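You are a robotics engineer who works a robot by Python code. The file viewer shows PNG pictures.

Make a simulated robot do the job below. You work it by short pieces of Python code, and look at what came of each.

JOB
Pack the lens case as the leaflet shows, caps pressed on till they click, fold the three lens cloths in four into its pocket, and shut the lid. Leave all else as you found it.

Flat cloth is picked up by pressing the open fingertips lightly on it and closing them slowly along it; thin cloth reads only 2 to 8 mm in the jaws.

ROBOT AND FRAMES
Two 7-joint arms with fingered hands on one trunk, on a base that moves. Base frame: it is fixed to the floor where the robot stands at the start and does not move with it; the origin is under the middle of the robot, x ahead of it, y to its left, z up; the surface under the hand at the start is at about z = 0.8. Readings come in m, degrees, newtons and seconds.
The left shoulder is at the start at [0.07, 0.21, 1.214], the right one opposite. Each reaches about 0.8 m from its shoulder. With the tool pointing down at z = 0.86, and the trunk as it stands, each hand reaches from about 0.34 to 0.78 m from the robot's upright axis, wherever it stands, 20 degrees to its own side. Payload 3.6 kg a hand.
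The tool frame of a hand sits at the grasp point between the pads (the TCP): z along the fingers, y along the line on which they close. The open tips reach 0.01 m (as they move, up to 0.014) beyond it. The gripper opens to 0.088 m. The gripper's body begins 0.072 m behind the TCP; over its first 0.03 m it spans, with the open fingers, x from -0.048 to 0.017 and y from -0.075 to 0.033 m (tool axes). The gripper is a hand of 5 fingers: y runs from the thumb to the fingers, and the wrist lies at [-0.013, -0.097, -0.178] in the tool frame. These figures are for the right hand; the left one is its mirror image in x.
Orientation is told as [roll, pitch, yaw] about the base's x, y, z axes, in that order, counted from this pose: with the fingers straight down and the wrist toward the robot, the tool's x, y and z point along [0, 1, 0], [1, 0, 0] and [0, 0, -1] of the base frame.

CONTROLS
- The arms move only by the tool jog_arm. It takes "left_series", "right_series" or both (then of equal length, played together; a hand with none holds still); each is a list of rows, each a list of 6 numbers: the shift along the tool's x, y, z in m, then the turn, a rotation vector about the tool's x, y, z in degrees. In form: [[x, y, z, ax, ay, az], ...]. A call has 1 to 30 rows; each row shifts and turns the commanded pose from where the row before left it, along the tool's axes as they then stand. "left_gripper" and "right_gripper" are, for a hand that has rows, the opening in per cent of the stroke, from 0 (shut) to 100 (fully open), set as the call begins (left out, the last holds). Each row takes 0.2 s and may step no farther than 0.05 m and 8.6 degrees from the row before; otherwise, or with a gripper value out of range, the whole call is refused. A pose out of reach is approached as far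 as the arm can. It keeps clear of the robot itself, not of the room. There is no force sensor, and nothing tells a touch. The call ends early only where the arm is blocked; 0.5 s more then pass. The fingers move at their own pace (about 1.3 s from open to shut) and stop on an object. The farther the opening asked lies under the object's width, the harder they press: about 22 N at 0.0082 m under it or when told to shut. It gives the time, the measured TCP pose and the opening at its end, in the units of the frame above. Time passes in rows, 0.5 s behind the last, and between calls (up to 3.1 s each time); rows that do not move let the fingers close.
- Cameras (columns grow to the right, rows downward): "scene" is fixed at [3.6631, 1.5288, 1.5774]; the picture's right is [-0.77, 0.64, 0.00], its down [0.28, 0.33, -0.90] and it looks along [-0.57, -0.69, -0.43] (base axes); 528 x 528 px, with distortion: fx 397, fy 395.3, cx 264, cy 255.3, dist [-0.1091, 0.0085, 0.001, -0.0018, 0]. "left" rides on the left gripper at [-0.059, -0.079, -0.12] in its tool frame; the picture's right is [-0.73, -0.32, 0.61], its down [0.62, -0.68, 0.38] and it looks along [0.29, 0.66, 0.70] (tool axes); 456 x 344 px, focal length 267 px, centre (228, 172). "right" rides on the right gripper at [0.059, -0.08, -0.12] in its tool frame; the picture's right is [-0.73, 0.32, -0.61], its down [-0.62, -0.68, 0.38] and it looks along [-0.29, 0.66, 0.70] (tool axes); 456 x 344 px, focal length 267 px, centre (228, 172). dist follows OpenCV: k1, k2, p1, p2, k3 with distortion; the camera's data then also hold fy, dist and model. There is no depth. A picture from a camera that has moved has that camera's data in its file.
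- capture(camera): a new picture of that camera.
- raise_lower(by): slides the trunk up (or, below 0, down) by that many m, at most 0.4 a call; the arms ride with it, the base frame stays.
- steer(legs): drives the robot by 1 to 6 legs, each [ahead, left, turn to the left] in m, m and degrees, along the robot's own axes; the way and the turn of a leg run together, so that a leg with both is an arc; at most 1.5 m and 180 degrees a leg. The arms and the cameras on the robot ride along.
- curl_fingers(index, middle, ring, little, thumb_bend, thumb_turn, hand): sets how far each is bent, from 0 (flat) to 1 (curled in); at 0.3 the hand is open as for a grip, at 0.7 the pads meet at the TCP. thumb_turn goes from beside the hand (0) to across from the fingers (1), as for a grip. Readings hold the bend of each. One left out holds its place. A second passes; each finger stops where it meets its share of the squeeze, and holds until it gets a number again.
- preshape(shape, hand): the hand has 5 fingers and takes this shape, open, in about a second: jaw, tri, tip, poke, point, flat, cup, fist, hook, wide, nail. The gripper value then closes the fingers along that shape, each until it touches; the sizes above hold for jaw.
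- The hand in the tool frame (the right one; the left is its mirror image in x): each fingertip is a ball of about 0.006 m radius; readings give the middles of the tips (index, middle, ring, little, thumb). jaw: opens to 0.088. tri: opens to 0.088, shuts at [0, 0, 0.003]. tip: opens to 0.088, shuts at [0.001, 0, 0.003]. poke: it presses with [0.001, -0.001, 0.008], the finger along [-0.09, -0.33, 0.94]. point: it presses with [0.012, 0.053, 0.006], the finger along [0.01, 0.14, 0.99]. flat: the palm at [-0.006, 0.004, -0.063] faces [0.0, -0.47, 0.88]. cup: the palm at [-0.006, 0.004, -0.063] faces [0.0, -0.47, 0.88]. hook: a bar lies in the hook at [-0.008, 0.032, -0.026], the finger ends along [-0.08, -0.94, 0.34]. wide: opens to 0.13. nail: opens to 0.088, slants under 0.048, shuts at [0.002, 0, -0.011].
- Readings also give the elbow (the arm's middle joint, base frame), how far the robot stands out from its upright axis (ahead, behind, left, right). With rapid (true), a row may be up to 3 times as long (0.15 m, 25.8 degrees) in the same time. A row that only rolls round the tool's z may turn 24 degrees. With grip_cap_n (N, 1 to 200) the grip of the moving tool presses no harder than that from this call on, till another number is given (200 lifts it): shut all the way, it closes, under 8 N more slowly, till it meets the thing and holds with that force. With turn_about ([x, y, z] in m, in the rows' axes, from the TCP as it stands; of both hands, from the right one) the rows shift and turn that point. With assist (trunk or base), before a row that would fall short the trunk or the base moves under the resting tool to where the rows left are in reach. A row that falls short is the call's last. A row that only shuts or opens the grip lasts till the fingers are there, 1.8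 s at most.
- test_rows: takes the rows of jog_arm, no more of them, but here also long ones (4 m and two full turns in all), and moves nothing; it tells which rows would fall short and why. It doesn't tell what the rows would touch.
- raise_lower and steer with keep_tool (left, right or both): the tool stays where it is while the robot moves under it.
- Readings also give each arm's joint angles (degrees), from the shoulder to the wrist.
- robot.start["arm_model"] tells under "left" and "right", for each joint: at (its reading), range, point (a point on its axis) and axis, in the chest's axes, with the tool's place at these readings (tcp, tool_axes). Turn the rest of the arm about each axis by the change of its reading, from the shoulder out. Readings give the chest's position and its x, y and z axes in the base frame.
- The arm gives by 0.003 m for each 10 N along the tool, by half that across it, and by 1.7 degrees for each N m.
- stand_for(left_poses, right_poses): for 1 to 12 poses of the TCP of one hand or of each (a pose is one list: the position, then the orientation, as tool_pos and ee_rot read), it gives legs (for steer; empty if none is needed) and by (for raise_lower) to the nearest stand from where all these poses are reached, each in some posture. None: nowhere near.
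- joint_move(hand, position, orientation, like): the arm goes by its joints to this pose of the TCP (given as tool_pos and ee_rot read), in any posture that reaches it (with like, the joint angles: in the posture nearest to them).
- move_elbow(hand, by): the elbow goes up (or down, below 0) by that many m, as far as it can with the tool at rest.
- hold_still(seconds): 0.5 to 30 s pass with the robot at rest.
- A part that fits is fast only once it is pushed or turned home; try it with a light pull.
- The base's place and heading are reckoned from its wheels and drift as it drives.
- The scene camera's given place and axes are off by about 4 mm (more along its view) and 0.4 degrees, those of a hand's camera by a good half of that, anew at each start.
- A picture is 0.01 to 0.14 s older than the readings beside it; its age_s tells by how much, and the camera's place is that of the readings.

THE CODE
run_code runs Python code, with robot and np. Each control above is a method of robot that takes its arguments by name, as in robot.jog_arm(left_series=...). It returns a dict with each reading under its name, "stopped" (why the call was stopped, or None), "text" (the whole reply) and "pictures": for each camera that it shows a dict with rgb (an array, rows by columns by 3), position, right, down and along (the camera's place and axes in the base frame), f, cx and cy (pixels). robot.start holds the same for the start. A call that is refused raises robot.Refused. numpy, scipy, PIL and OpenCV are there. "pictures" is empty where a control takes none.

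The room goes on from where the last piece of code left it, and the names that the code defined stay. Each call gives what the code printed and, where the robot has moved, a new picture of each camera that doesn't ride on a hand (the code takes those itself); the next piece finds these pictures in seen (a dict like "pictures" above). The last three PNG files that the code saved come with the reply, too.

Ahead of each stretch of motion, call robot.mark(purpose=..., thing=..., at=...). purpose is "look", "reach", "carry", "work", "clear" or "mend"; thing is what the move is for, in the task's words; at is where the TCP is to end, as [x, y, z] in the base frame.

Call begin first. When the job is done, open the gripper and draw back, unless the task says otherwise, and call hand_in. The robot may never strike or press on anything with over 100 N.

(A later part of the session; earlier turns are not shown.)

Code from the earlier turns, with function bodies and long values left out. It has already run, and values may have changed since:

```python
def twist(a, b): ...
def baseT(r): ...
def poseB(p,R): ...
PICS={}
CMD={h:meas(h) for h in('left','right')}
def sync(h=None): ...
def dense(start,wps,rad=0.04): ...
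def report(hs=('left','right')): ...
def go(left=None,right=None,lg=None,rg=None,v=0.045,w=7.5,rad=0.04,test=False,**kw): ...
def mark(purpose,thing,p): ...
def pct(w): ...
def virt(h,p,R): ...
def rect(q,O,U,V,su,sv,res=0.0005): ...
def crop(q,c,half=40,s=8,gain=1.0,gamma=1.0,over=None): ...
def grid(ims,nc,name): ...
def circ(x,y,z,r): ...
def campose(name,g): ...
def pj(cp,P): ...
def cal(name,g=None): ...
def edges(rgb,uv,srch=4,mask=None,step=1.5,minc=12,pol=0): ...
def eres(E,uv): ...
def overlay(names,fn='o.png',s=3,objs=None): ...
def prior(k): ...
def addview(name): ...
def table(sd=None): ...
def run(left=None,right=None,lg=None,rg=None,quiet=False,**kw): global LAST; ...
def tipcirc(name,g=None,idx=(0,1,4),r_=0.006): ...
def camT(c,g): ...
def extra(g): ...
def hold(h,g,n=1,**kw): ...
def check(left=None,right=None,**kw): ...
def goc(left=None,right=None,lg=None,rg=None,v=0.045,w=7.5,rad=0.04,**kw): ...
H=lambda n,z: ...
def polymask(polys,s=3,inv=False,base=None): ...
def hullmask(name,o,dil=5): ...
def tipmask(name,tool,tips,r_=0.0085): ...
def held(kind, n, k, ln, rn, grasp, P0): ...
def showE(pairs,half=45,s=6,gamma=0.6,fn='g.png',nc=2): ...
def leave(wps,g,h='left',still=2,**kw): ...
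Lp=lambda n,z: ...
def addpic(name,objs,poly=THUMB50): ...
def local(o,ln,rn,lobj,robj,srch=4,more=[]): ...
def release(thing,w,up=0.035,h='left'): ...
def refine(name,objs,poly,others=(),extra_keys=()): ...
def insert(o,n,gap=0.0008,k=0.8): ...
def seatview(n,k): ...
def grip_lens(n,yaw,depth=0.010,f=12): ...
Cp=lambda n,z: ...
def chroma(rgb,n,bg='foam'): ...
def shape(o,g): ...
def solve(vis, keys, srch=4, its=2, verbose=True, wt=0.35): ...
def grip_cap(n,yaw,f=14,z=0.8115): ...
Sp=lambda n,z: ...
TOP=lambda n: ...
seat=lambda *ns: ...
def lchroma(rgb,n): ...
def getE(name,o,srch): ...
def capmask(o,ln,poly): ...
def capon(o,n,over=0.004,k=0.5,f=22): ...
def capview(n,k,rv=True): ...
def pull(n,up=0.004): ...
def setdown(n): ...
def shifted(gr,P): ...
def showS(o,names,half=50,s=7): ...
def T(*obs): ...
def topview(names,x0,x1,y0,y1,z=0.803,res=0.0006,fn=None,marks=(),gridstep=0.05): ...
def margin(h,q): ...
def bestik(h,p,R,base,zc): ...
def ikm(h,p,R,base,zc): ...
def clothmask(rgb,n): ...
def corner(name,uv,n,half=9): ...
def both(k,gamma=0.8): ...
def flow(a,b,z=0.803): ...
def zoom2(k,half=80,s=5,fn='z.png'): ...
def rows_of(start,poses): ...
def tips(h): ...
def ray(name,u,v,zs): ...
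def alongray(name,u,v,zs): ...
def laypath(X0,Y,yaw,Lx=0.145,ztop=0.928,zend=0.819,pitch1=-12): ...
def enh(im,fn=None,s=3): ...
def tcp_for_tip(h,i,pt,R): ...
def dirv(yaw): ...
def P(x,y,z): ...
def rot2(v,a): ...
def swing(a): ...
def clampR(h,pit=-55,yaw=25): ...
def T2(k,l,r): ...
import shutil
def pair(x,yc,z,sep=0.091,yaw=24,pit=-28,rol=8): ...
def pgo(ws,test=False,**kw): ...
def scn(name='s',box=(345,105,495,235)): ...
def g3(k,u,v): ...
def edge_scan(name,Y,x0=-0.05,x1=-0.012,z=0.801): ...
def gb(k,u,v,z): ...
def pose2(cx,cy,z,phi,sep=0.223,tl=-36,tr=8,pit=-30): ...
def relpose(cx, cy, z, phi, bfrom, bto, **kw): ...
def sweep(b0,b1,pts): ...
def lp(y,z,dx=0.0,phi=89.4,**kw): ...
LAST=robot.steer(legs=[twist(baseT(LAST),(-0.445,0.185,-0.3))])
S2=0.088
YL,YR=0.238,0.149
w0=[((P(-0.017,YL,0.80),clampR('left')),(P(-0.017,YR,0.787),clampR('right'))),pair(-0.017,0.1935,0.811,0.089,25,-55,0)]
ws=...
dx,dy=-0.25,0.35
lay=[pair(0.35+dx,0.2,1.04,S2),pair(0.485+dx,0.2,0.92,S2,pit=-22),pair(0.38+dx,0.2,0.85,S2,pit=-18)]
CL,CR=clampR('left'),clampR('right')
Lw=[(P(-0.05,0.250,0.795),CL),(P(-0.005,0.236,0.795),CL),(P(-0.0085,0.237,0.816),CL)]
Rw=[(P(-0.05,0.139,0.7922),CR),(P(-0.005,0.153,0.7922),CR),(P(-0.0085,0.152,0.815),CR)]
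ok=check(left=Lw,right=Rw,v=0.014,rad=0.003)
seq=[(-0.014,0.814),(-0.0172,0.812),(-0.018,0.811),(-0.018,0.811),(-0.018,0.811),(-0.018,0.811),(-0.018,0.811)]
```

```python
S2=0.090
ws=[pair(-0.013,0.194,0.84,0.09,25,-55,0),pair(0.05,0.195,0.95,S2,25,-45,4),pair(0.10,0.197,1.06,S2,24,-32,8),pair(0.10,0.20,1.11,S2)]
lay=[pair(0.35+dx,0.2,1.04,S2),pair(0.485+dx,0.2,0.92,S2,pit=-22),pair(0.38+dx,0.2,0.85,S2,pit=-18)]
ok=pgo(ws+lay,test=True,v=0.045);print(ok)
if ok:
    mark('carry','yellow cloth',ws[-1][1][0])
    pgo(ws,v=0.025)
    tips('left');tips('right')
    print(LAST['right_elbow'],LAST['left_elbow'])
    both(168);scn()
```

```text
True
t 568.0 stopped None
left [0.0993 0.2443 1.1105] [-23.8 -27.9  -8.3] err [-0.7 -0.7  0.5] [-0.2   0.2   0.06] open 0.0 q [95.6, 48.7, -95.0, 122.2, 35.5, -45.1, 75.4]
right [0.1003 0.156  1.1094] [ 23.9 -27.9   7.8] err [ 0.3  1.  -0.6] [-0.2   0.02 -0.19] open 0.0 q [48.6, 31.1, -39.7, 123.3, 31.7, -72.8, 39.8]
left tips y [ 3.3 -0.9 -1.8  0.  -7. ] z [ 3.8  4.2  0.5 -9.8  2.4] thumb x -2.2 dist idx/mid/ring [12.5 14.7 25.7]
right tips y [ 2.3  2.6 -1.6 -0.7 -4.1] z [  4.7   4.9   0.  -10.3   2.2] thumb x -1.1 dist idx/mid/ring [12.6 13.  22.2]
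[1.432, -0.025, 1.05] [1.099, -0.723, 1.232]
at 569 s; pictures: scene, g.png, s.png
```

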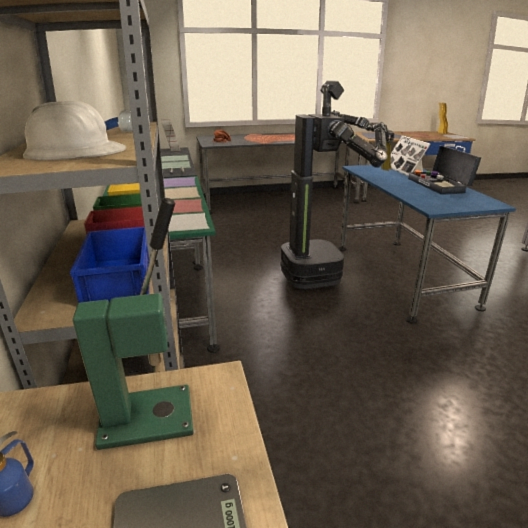

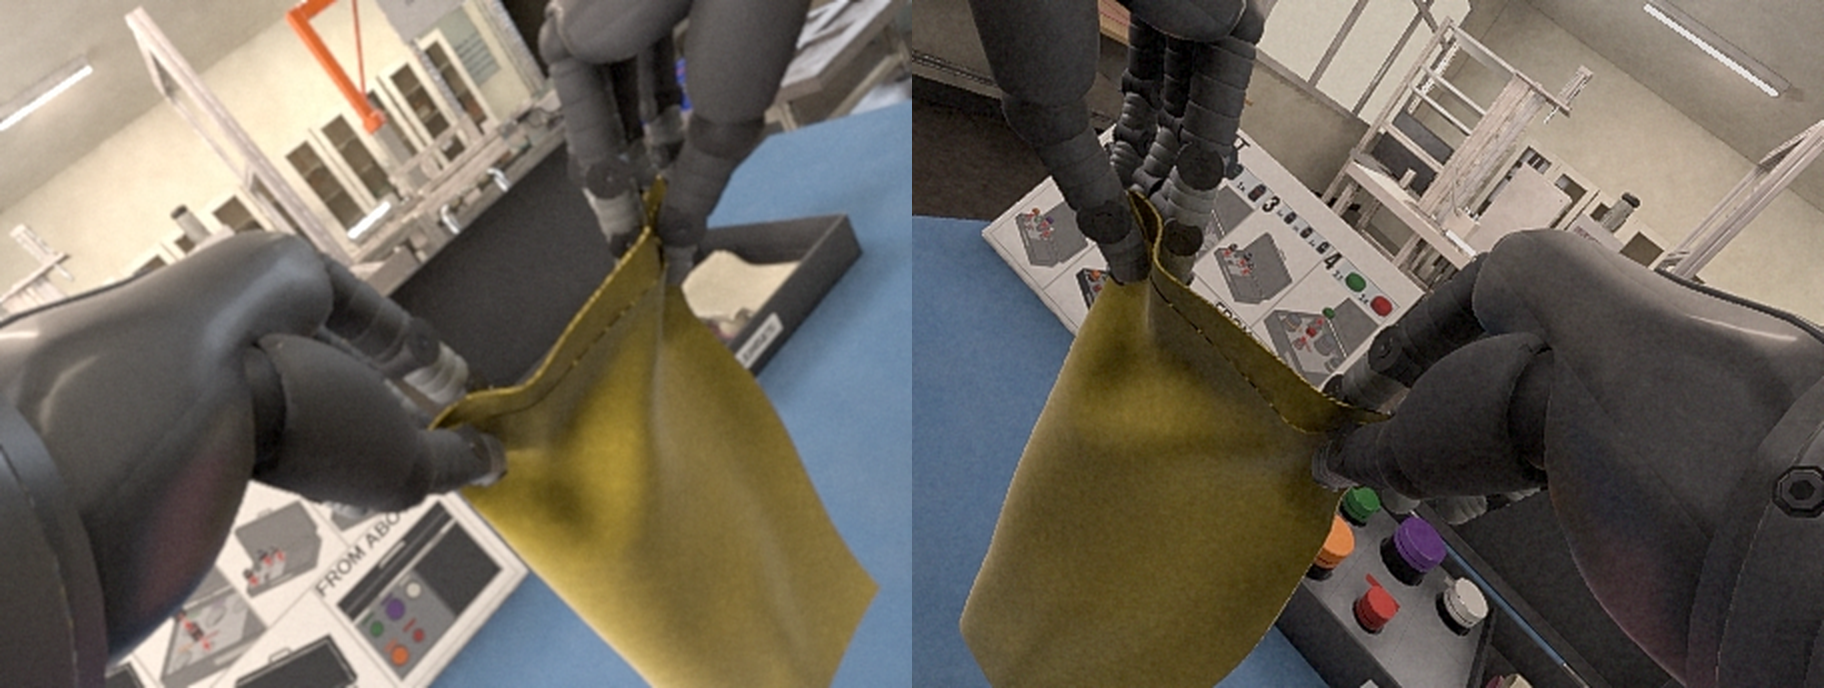

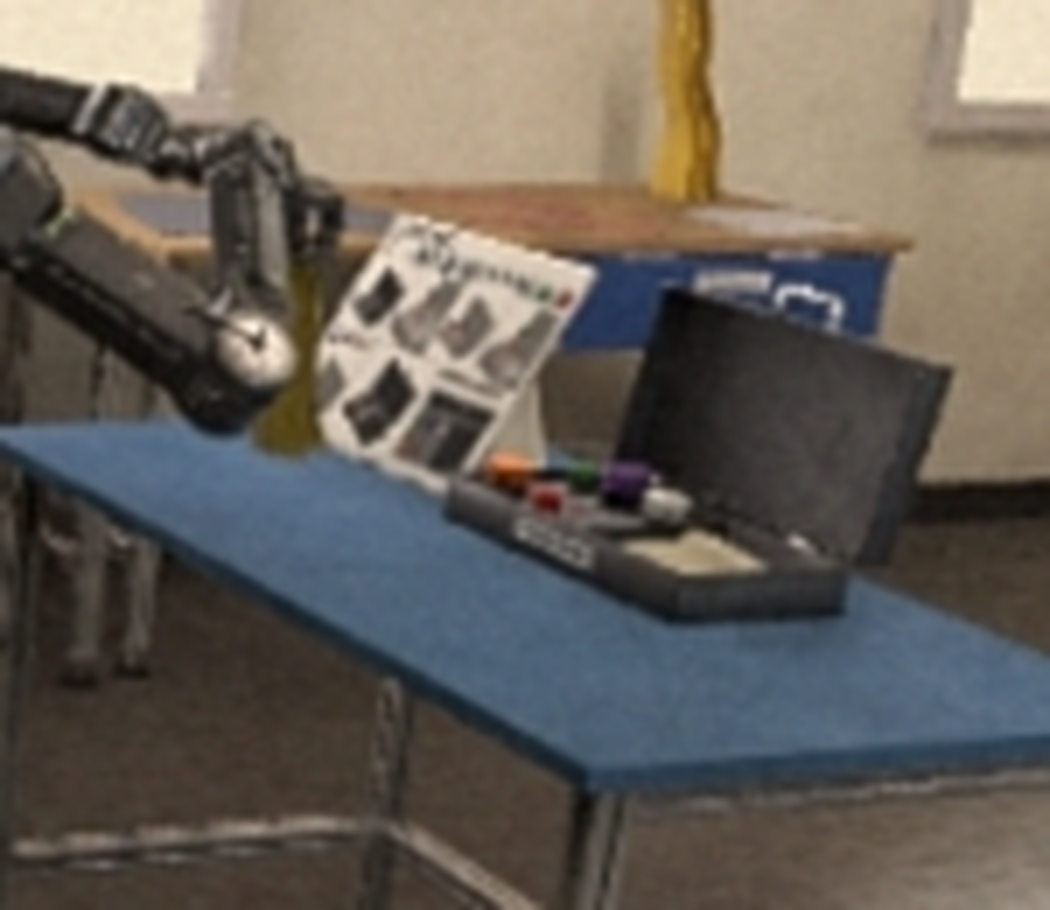

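```python
b=gb(168,846,214,0.852);b0=gb(150,863,226,0.852);print(b,b0)
off=(b-b0)[:2]
bn=baseT(LAST); hc=(CMD['left'][0][:2]+CMD['right'][0][:2])/2
want=np.array([0.355,-0.160])+off
tgt=(bn[0]+want[0]-hc[0],bn[1]+want[1]-hc[1],bn[2]);print(tgt)
mark('carry','yellow cloth',P(want[0],want[1]-0.045,1.11))
LAST=robot.steer(legs=[twist(bn,tgt)]);sync();print(LAST['stopped'],baseT(LAST));report()
tips('left');tips('right')
both(169,gamma=0.7);scn()
```

```text
[ 0.3361 -0.2388  0.852 ] [ 0.321  -0.2429  0.852 ]
(np.float64(-0.17521371284616835), np.float64(-0.17147237964133386), 1.5999999999999943)
None (np.float64(-0.1774856993048757), np.float64(-0.16861837545848682), 1.1999999999999886)
t 572.2 stopped None
left [ 0.363  -0.1139  1.1103] [-24.3 -27.9  -8.2] err [0. 0. 0.] [0. 0. 0.] open 0.0 q [95.6, 48.6, -95.0, 122.2, 35.5, -45.1, 75.4]
right [ 0.3634 -0.2021  1.1092] [ 23.4 -27.9   7.9] err [0. 0. 0.] [0. 0. 0.] open 0.0 q [48.7, 31.1, -39.7, 123.3, 31.8, -72.8, 39.8]
left tips y [ 3.3 -0.9 -1.8  0.  -7. ] z [ 3.8  4.2  0.5 -9.8  2.4] thumb x -2.2 dist idx/mid/ring [12.5 14.7 25.7]
right tips y [ 2.3  2.6 -1.6 -0.7 -4.1] z [  4.7   4.9   0.  -10.3   2.2] thumb x -1.1 dist idx/mid/ring [12.6 13.  22.2]
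at 573 s; pictures: scene, g.png, s.png
```

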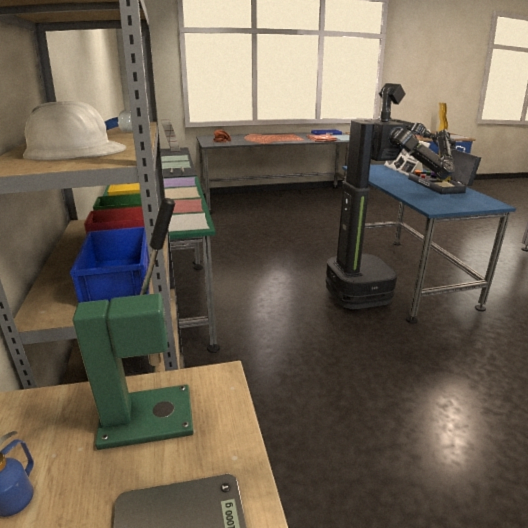

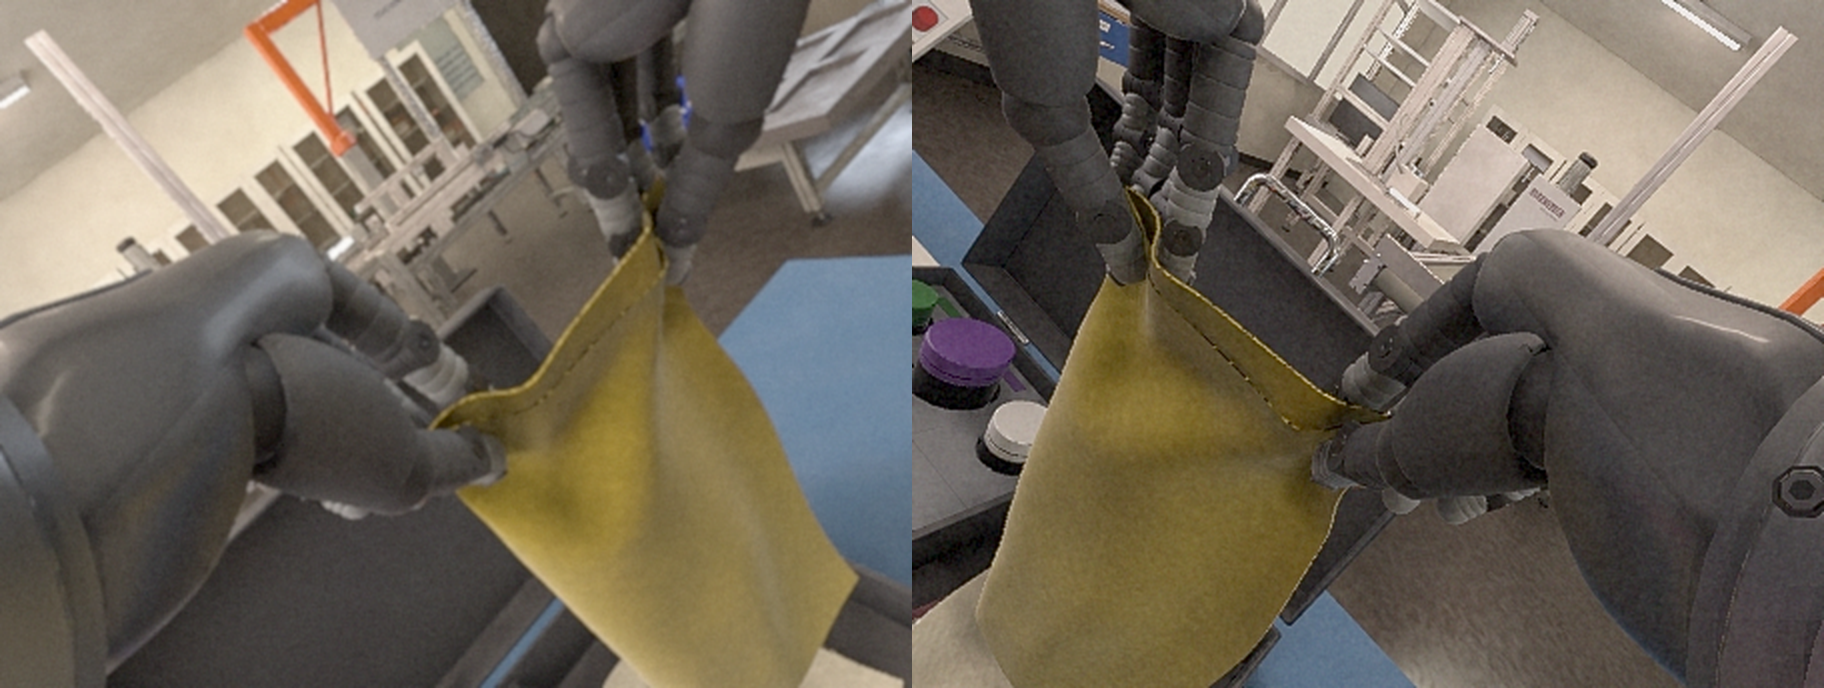

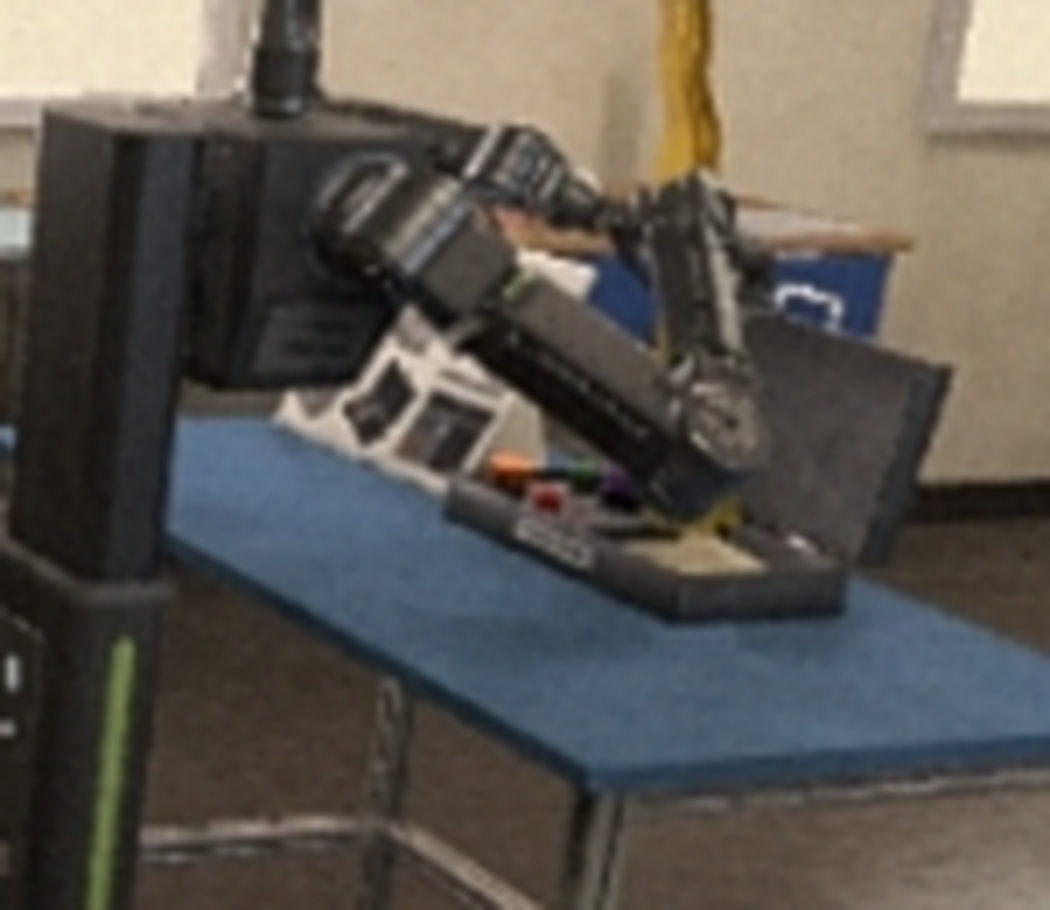

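```python
print('lid BL',gb(151,974,274,0.8575),gb(169,962,264,0.8575))
print('lid BR',gb(151,1297,641,0.859),gb(169,1286,627,0.859))
for z in (0.885,0.895): print('R',gb(169,859,577,z),'L',gb(169,976,615,z),' cream R',gb(151,866,628,z),'L',gb(151,925,600,z))
print(gb(169,805,680,0.89),gb(169,1005,686,0.89))
```

```text
lid BL [0.5387 0.1772 0.8575] [0.544  0.188  0.8575]
lid BR [ 0.5405 -0.2488  0.859 ] [ 0.5453 -0.2377  0.859 ]
R [ 0.3789 -0.221   0.885 ] L [ 0.3802 -0.1172  0.885 ]  cream R [ 0.3597 -0.2012  0.885 ] L [ 0.3609 -0.0983  0.885 ]
R [ 0.3737 -0.2169  0.895 ] L [ 0.3751 -0.1204  0.895 ]  cream R [ 0.3548 -0.1978  0.895 ] L [ 0.3562 -0.1023  0.895 ]
[ 0.3698 -0.1606  0.89  ] [ 0.3703 -0.1554  0.89  ]
at 573 s; pictures: none, as the robot has not moved
```

```python
S2=0.089
ws=[pair(0.349,-0.135,1.07,S2),pair(0.362,-0.134,1.044,S2),pair(0.484,-0.136,0.926,S2,pit=-24)]
ws2=[pair(0.448,-0.138,0.907,S2,pit=-22),pair(0.415,-0.139,0.878,S2,pit=-20)]
ok=pgo(ws+ws2+[pair(0.39,-0.139,0.853,S2,pit=-20)],test=True,v=0.03);print(ok)
if ok:
    mark('work','yellow cloth',P(0.39,-0.183,0.853))
    pgo(ws+ws2,v=0.016,rad=0.01)
    tips('left');tips('right')
    both(170,gamma=0.7)
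    topview(['l170'],0.28,0.56,-0.29,-0.01,z=0.824,res=0.0005,fn='t1.png')
    topview(['r170'],0.28,0.56,-0.29,-0.01,z=0.824,res=0.0005,fn='t2.png')
```

```text
True
t 578.6 stopped None
left [ 0.4143 -0.0957  0.8795] [-24.1 -20.2  -8.3] err [-0.7 -1.2  1.5] [-0.34 -0.07 -0.2 ] open 0.0 q [69.3, 38.7, -98.2, 93.5, 15.0, -26.7, 77.5]
right [ 0.414  -0.1826  0.8783] [ 24.1 -19.9   7.8] err [-1.   0.9  0.3] [-0.21  0.01  0.03] open 0.0 q [35.7, 24.5, -50.6, 92.9, 22.0, -43.9, 32.6]
left tips y [ 3.3 -0.9 -1.8  0.  -7. ] z [ 3.8  4.2  0.5 -9.8  2.4] thumb x -2.2 dist idx/mid/ring [12.5 14.7 25.7]
right tips y [ 2.3  2.6 -1.6 -0.7 -4.1] z [  4.7   4.9   0.  -10.3   2.2] thumb x -1.1 dist idx/mid/ring [12.6 13.  22.2]
at 579 s; pictures: scene, g.png, t1.png, t2.png
```

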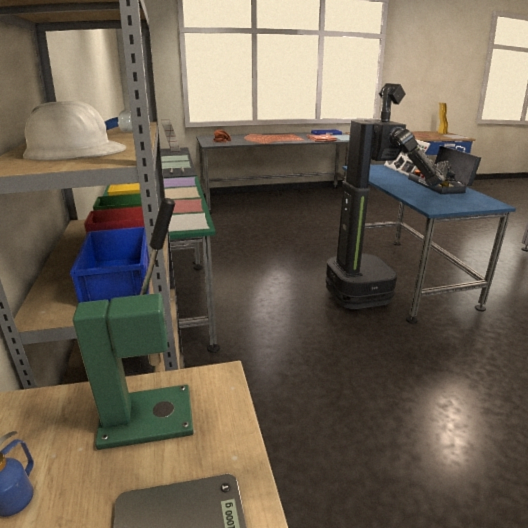

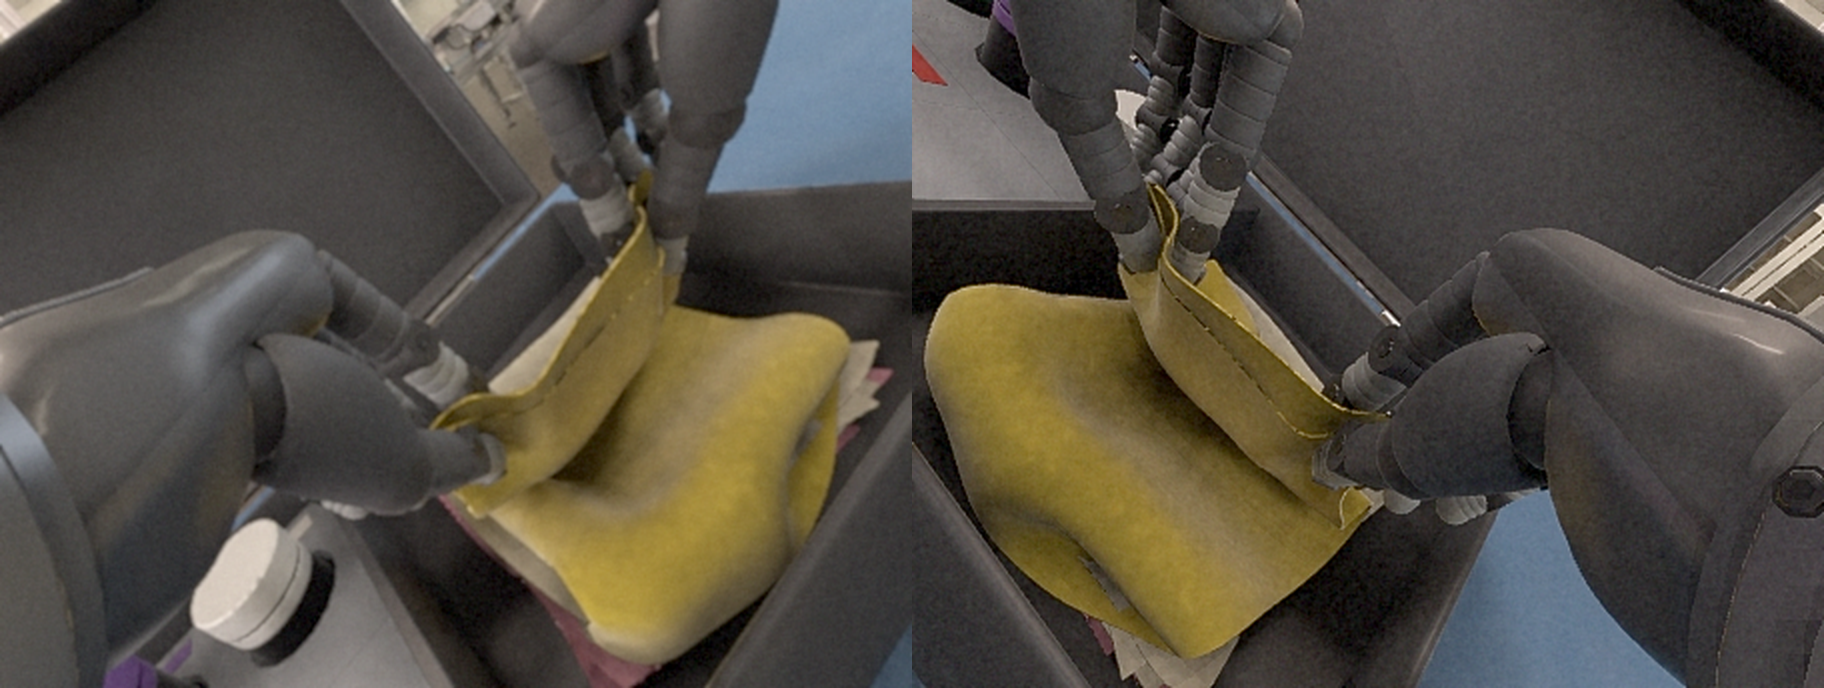

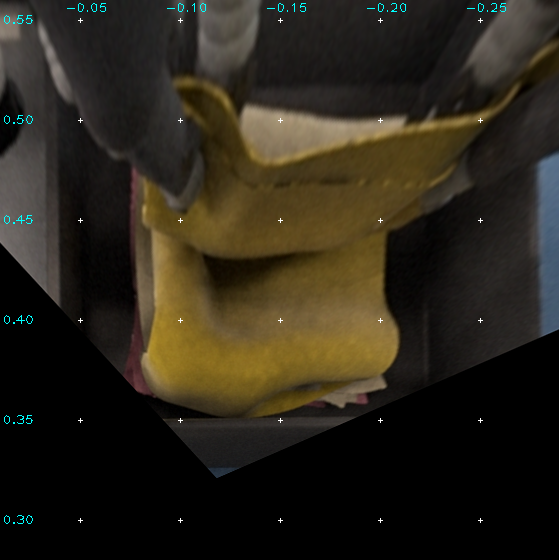

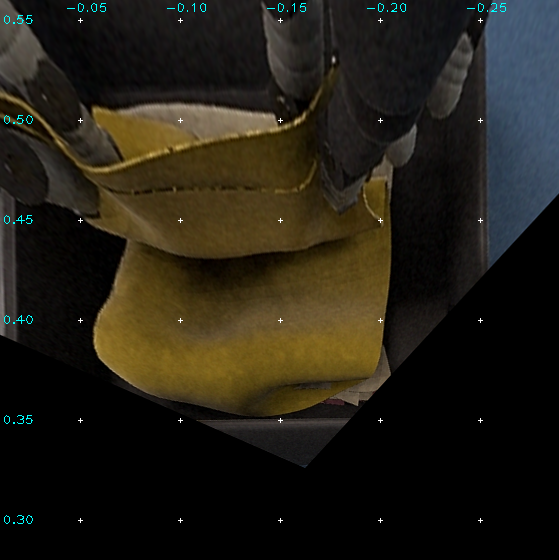

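```python
ws=[pair(0.425,-0.138,0.93,S2,pit=-24),pair(0.395,-0.136,1.01,S2),pair(0.372,-0.135,1.06,S2),pair(0.345,-0.135,1.085,S2)]
ok=pgo(ws,test=True,v=0.03);print(ok)
if ok:
    mark('mend','yellow cloth',ws[-1][1][0])
    pgo(ws,v=0.022,rad=0.02)
    tips('left');tips('right')
    both(171,gamma=0.7);scn(box=(395,130,485,200))
```

```text
True
t 581.6 stopped None
left [ 0.3441 -0.0903  1.0856] [-24.  -27.9  -8.4] err [-0.9  0.2  0.6] [-0.28  0.24 -0.19] open 0.0 q [91.1, 54.3, -95.1, 127.0, 30.0, -44.2, 76.5]
right [ 0.3441 -0.1779  1.0845] [ 23.8 -27.6   7.8] err [-0.9  1.6 -0.5] [-0.32  0.29 -0.29] open 0.0 q [44.8, 28.3, -42.6, 125.7, 25.3, -73.5, 41.8]
left tips y [ 3.3 -0.9 -1.8  0.  -7. ] z [ 3.8  4.2  0.5 -9.8  2.4] thumb x -2.2 dist idx/mid/ring [12.5 14.7 25.7]
right tips y [ 2.3  2.6 -1.6 -0.7 -4.1] z [  4.7   4.9   0.  -10.3   2.2] thumb x -1.1 dist idx/mid/ring [12.6 13.  22.2]
at 583 s; pictures: scene, g.png, s.png
```

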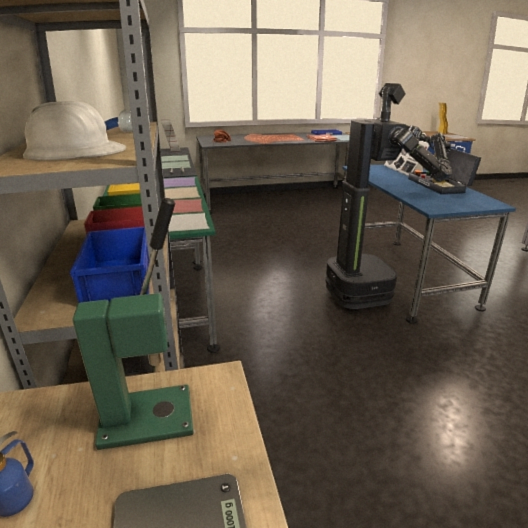

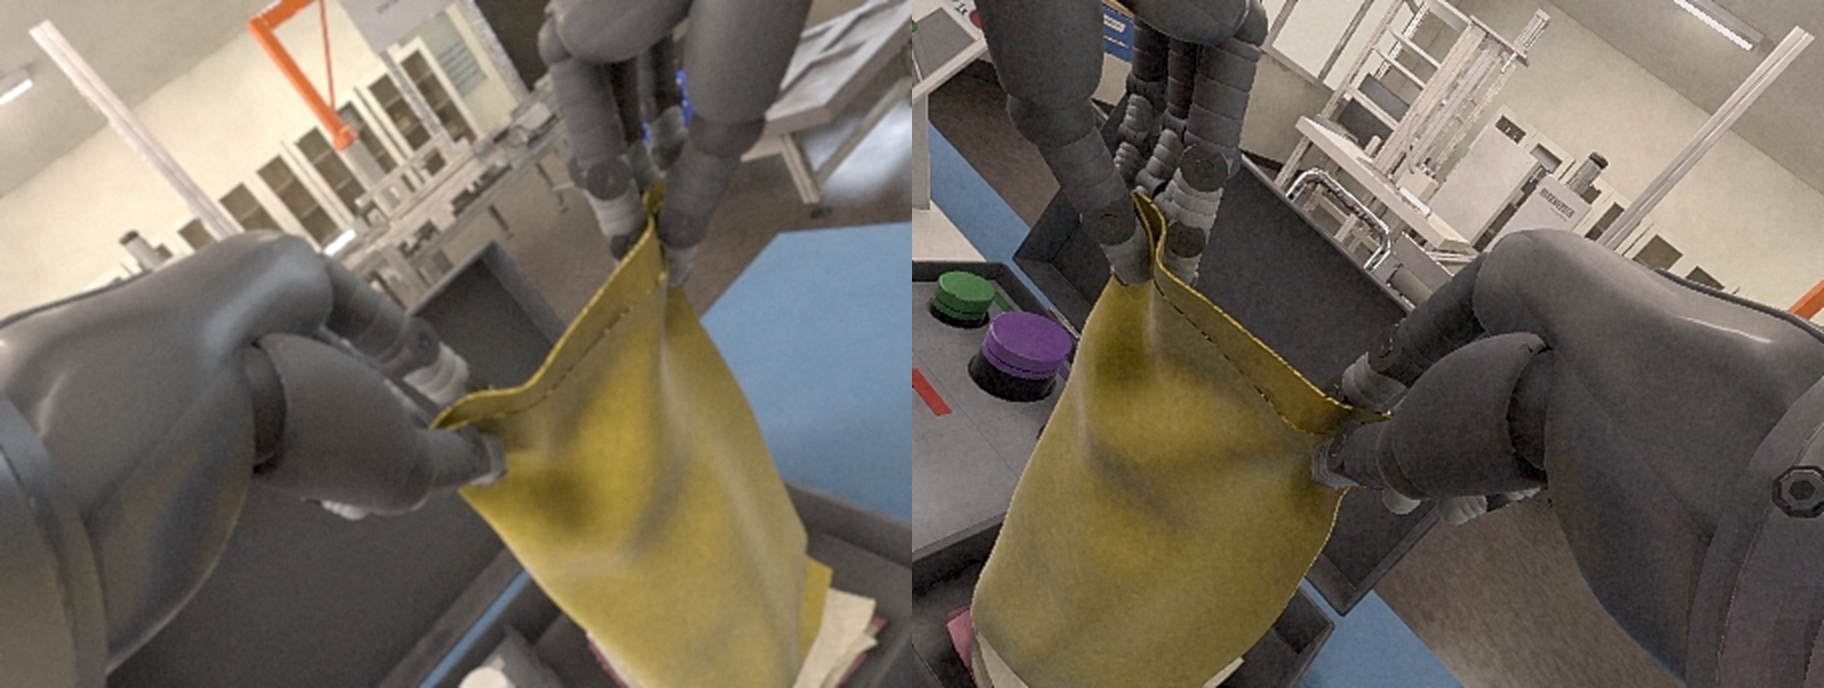

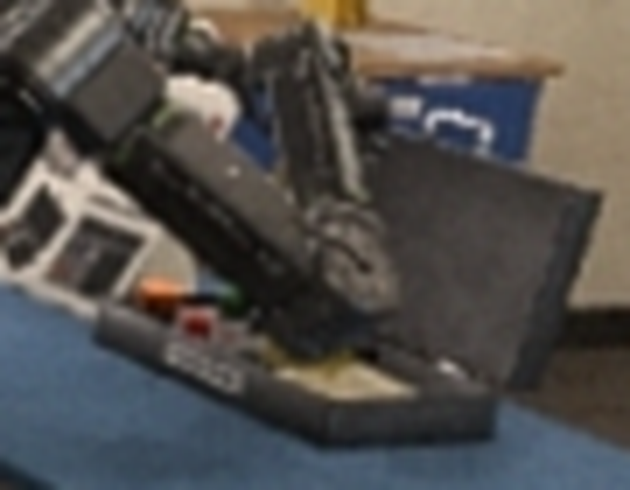

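```python
for z in (0.865,0.875): print(gb(171,831,570,z),gb(171,972,610,z))
def pr(x,yc,z,pit):
    f=np.clip((pit+22)/30,0,1)
    return pair(x,yc,z,S2,24+4*f,pit,8+5*f)
wa=[pr(0.46,-0.135,1.088,-22),pr(0.474,-0.135,1.07,-20),pr(0.468,-0.135,1.052,-20),pr(0.346,-0.136,0.93,-15)]
wb=[pr(0.385,-0.138,0.908,-5),pr(0.425,-0.139,0.885,5),pr(0.458,-0.139,0.864,12)]
print(pgo(wa+wb,test=True,v=0.03))
for r in (wa[-1],wb[-1]):
    print([np.round(ikm(h,r[i][0],r[i][1],baseT(LAST),1.214)[0]) for i,h in enumerate(('left','right'))])
```

```text
[ 0.3698 -0.193   0.865 ] [ 0.3572 -0.0926  0.865 ]
[ 0.3642 -0.1891  0.875 ] [ 0.3522 -0.096   0.875 ]
True
[array([ 49.,  45., -66., 112.,  34., -47.,  47.]), array([ 48.,  36., -67., 111.,  26., -55.,  53.])]
[array([ 65.,  14., -69.,  47.,  74., -58.,   2.]), array([ 65.,  10., -68.,  46.,  70., -58.,   9.])]
at 583 s; pictures: scene
```

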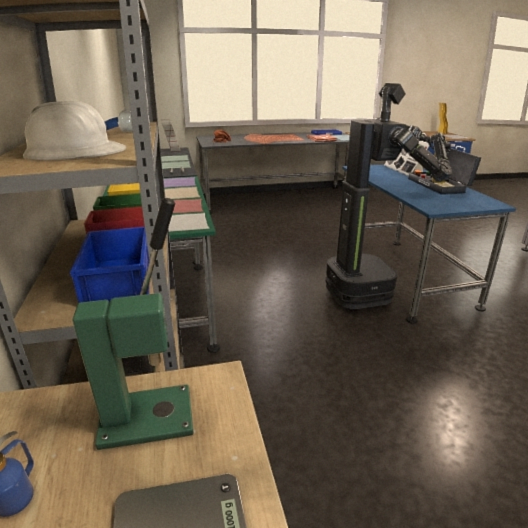

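```python
mark('work','yellow cloth',wb[-1][1][0])
pgo(wa[:2],v=0.022,rad=0.02)
both(172,gamma=0.7); shutil.copy('g.png','g0.png')
pgo(wa[2:],v=0.015,rad=0.01)
tips('left');tips('right')
both(173,gamma=0.7);scn(box=(395,130,485,200))
```

```text
t 585.1 stopped None
left [ 0.4734 -0.0911  1.0718] [-24.4 -20.3  -8.4] err [-0.6 -0.6  1.8] [-0.18 -0.25 -0.16] open 0.0 q [97.9, 37.4, -103.1, 90.6, 62.5, -29.5, 49.5]
right [ 0.4731 -0.1782  1.0701] [ 24.1 -19.7   8.3] err [-0.9  1.3  0.1] [-0.15  0.26 -0.18] open 0.0 q [58.0, 19.5, -43.3, 89.7, 38.9, -64.1, 25.5]
t 589.2 stopped None
left [ 0.3454 -0.0919  0.9309] [-25.  -15.2  -9.3] err [-0.6 -0.4  0.9] [-0.2  -0.13 -0.1 ] open 0.0 q [75.5, 47.5, -99.0, 113.6, 26.5, -38.0, 72.5]
right [ 0.3448 -0.1789  0.93  ] [ 25.  -14.9   9.1] err [-1.2  1.6  0. ] [-0.1   0.06  0.05] open 0.0 q [33.8, 28.4, -48.2, 112.4, 24.9, -61.9, 36.6]
left tips y [ 3.3 -0.9 -1.8  0.  -7. ] z [ 3.8  4.2  0.5 -9.8  2.4] thumb x -2.2 dist idx/mid/ring [12.5 14.7 25.7]
right tips y [ 2.3  2.6 -1.6 -0.7 -4.1] z [  4.7   4.9   0.  -10.3   2.2] thumb x -1.1 dist idx/mid/ring [12.6 13.  22.2]
at 589 s; pictures: scene, g0.png, g.png, s.png
```

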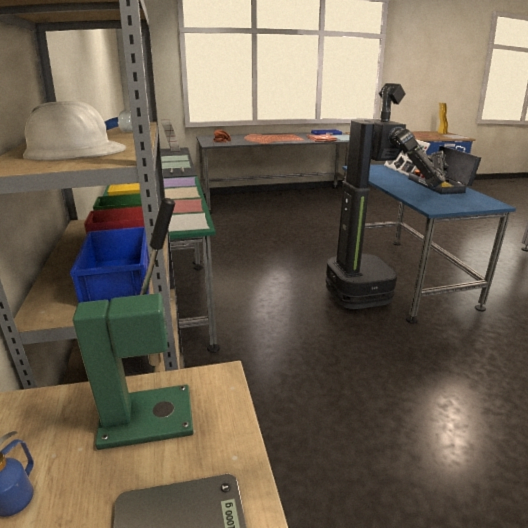

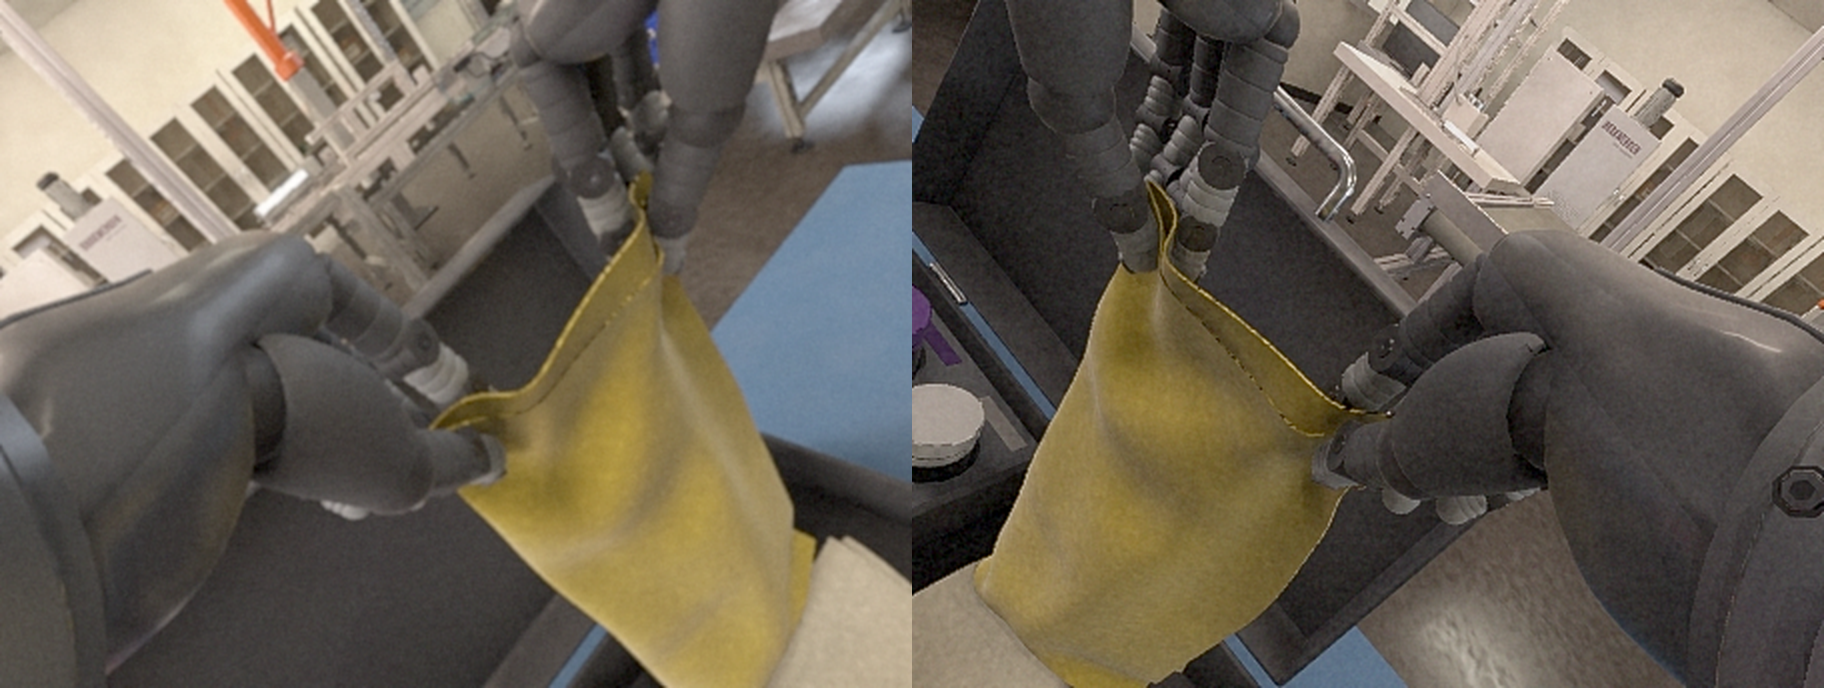

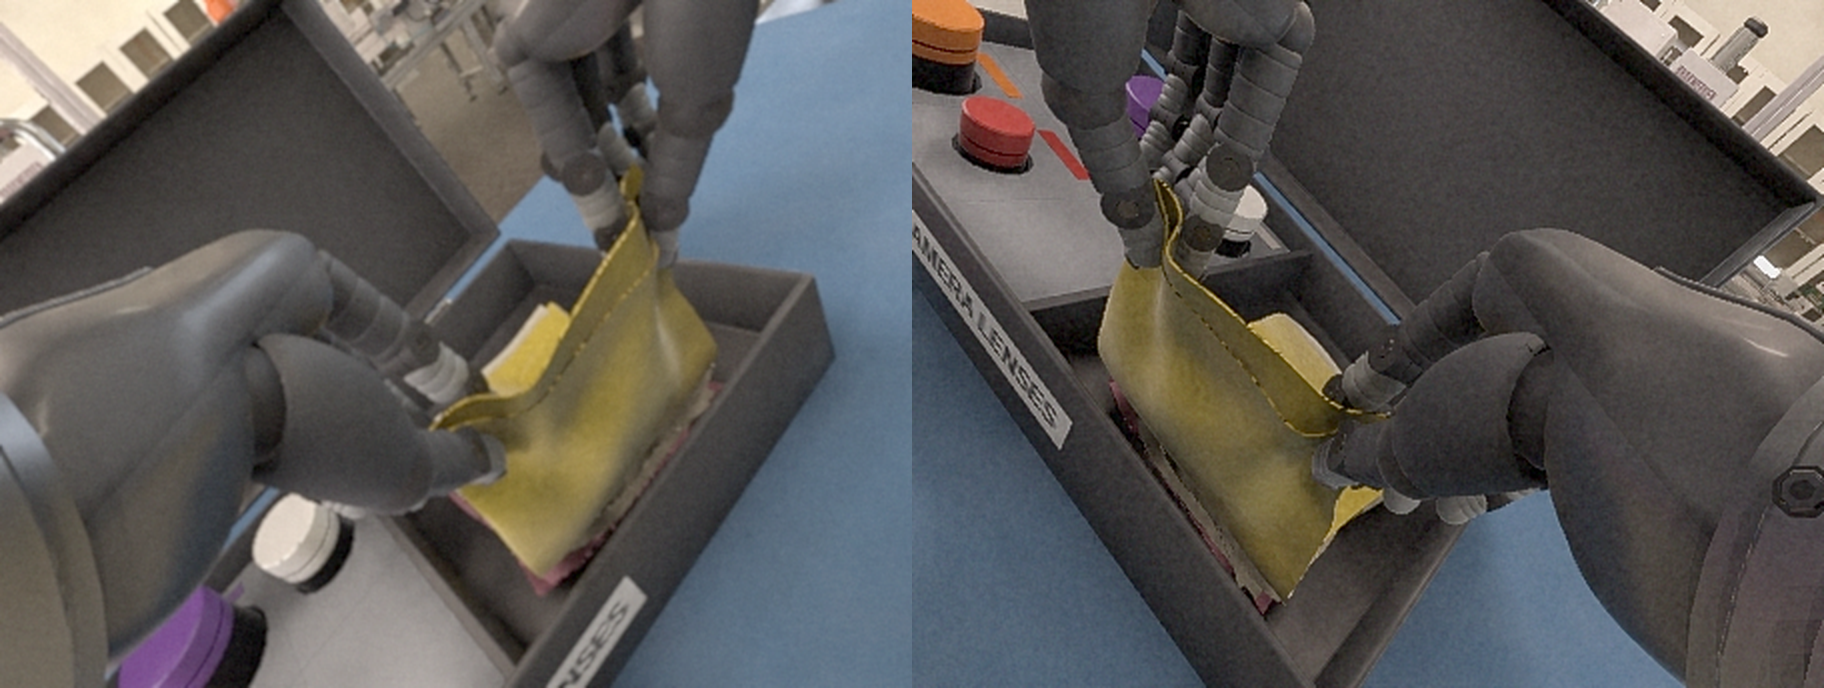

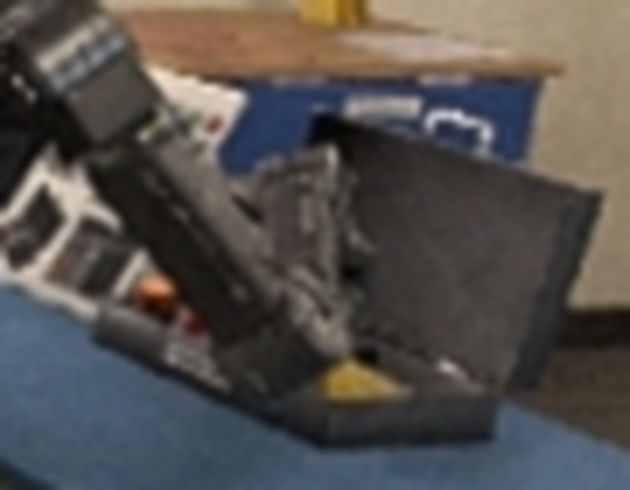

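```python
for z in (0.83,0.838): print(z,gb(173,553,303,z),gb(173,492,372,z),gb(173,1279,314,z),gb(173,1328,368,z))
grid([crop(PICS['l173'],(265,172),half=40,s=9,gamma=0.8),crop(PICS['r173'],(195,178),half=40,s=9,gamma=0.8)],2,'z.png')
```

```text
0.83 [ 0.4826 -0.2089  0.83  ] [ 0.4834 -0.1479  0.83  ] [ 0.4851 -0.0748  0.83  ] [ 0.4866 -0.1224  0.83  ]
0.838 [ 0.4725 -0.2039  0.838 ] [ 0.4732 -0.1453  0.838 ] [ 0.4751 -0.0793  0.838 ] [ 0.4766 -0.1251  0.838 ]
at 589 s; pictures: z.png
```

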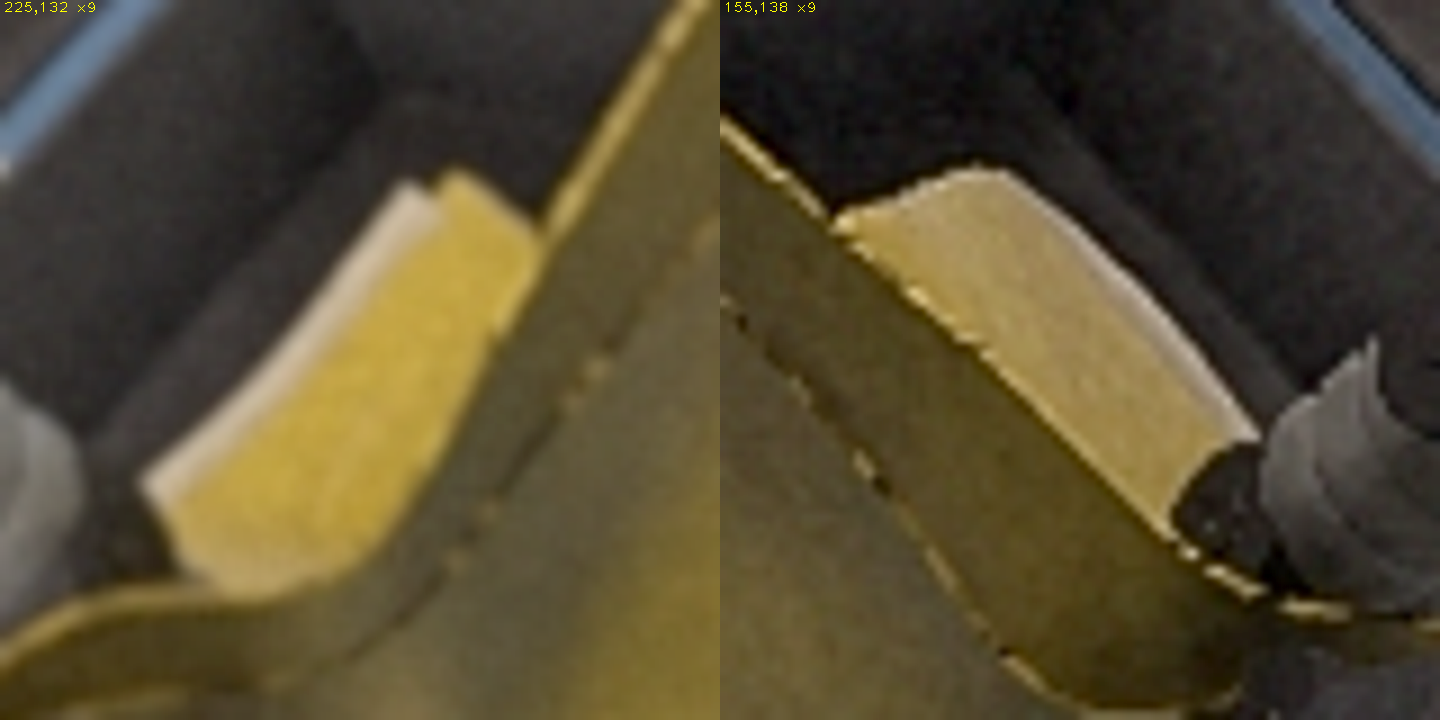

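```python
wb=[pr(0.383,-0.138,0.908,-5),pr(0.42,-0.139,0.885,5),pr(0.449,-0.139,0.862,12)]
pgo(wb,v=0.014,rad=0.02)
tips('left');tips('right')
both(174,gamma=0.7)
```

```text
t 592.0 stopped None
left [ 0.4487 -0.0961  0.8636] [-28.   11.6 -13.4] err [-0.3 -1.6  1.6] [-0.53 -0.17  0.08] open 0.0 q [79.9, 18.4, -104.9, 55.0, 102.3, -42.7, 8.4]
right [ 0.4478 -0.1826  0.8626] [27.9 12.  12.9] err [-1.2  0.9  0.6] [-0.09 -0.05 -0.08] open 0.0 q [56.3, 8.9, -50.4, 54.0, 52.9, -66.7, 8.7]
left tips y [ 3.3 -0.9 -1.8  0.  -7. ] z [ 3.8  4.2  0.5 -9.8  2.4] thumb x -2.2 dist idx/mid/ring [12.5 14.7 25.7]
right tips y [ 2.9  2.1 -1.6 -0.7 -4.1] z [  4.    5.5   0.  -10.3   2.2] thumb x -1.1 dist idx/mid/ring [12.1 12.6 22.2]
at 592 s; pictures: scene, g.png
```

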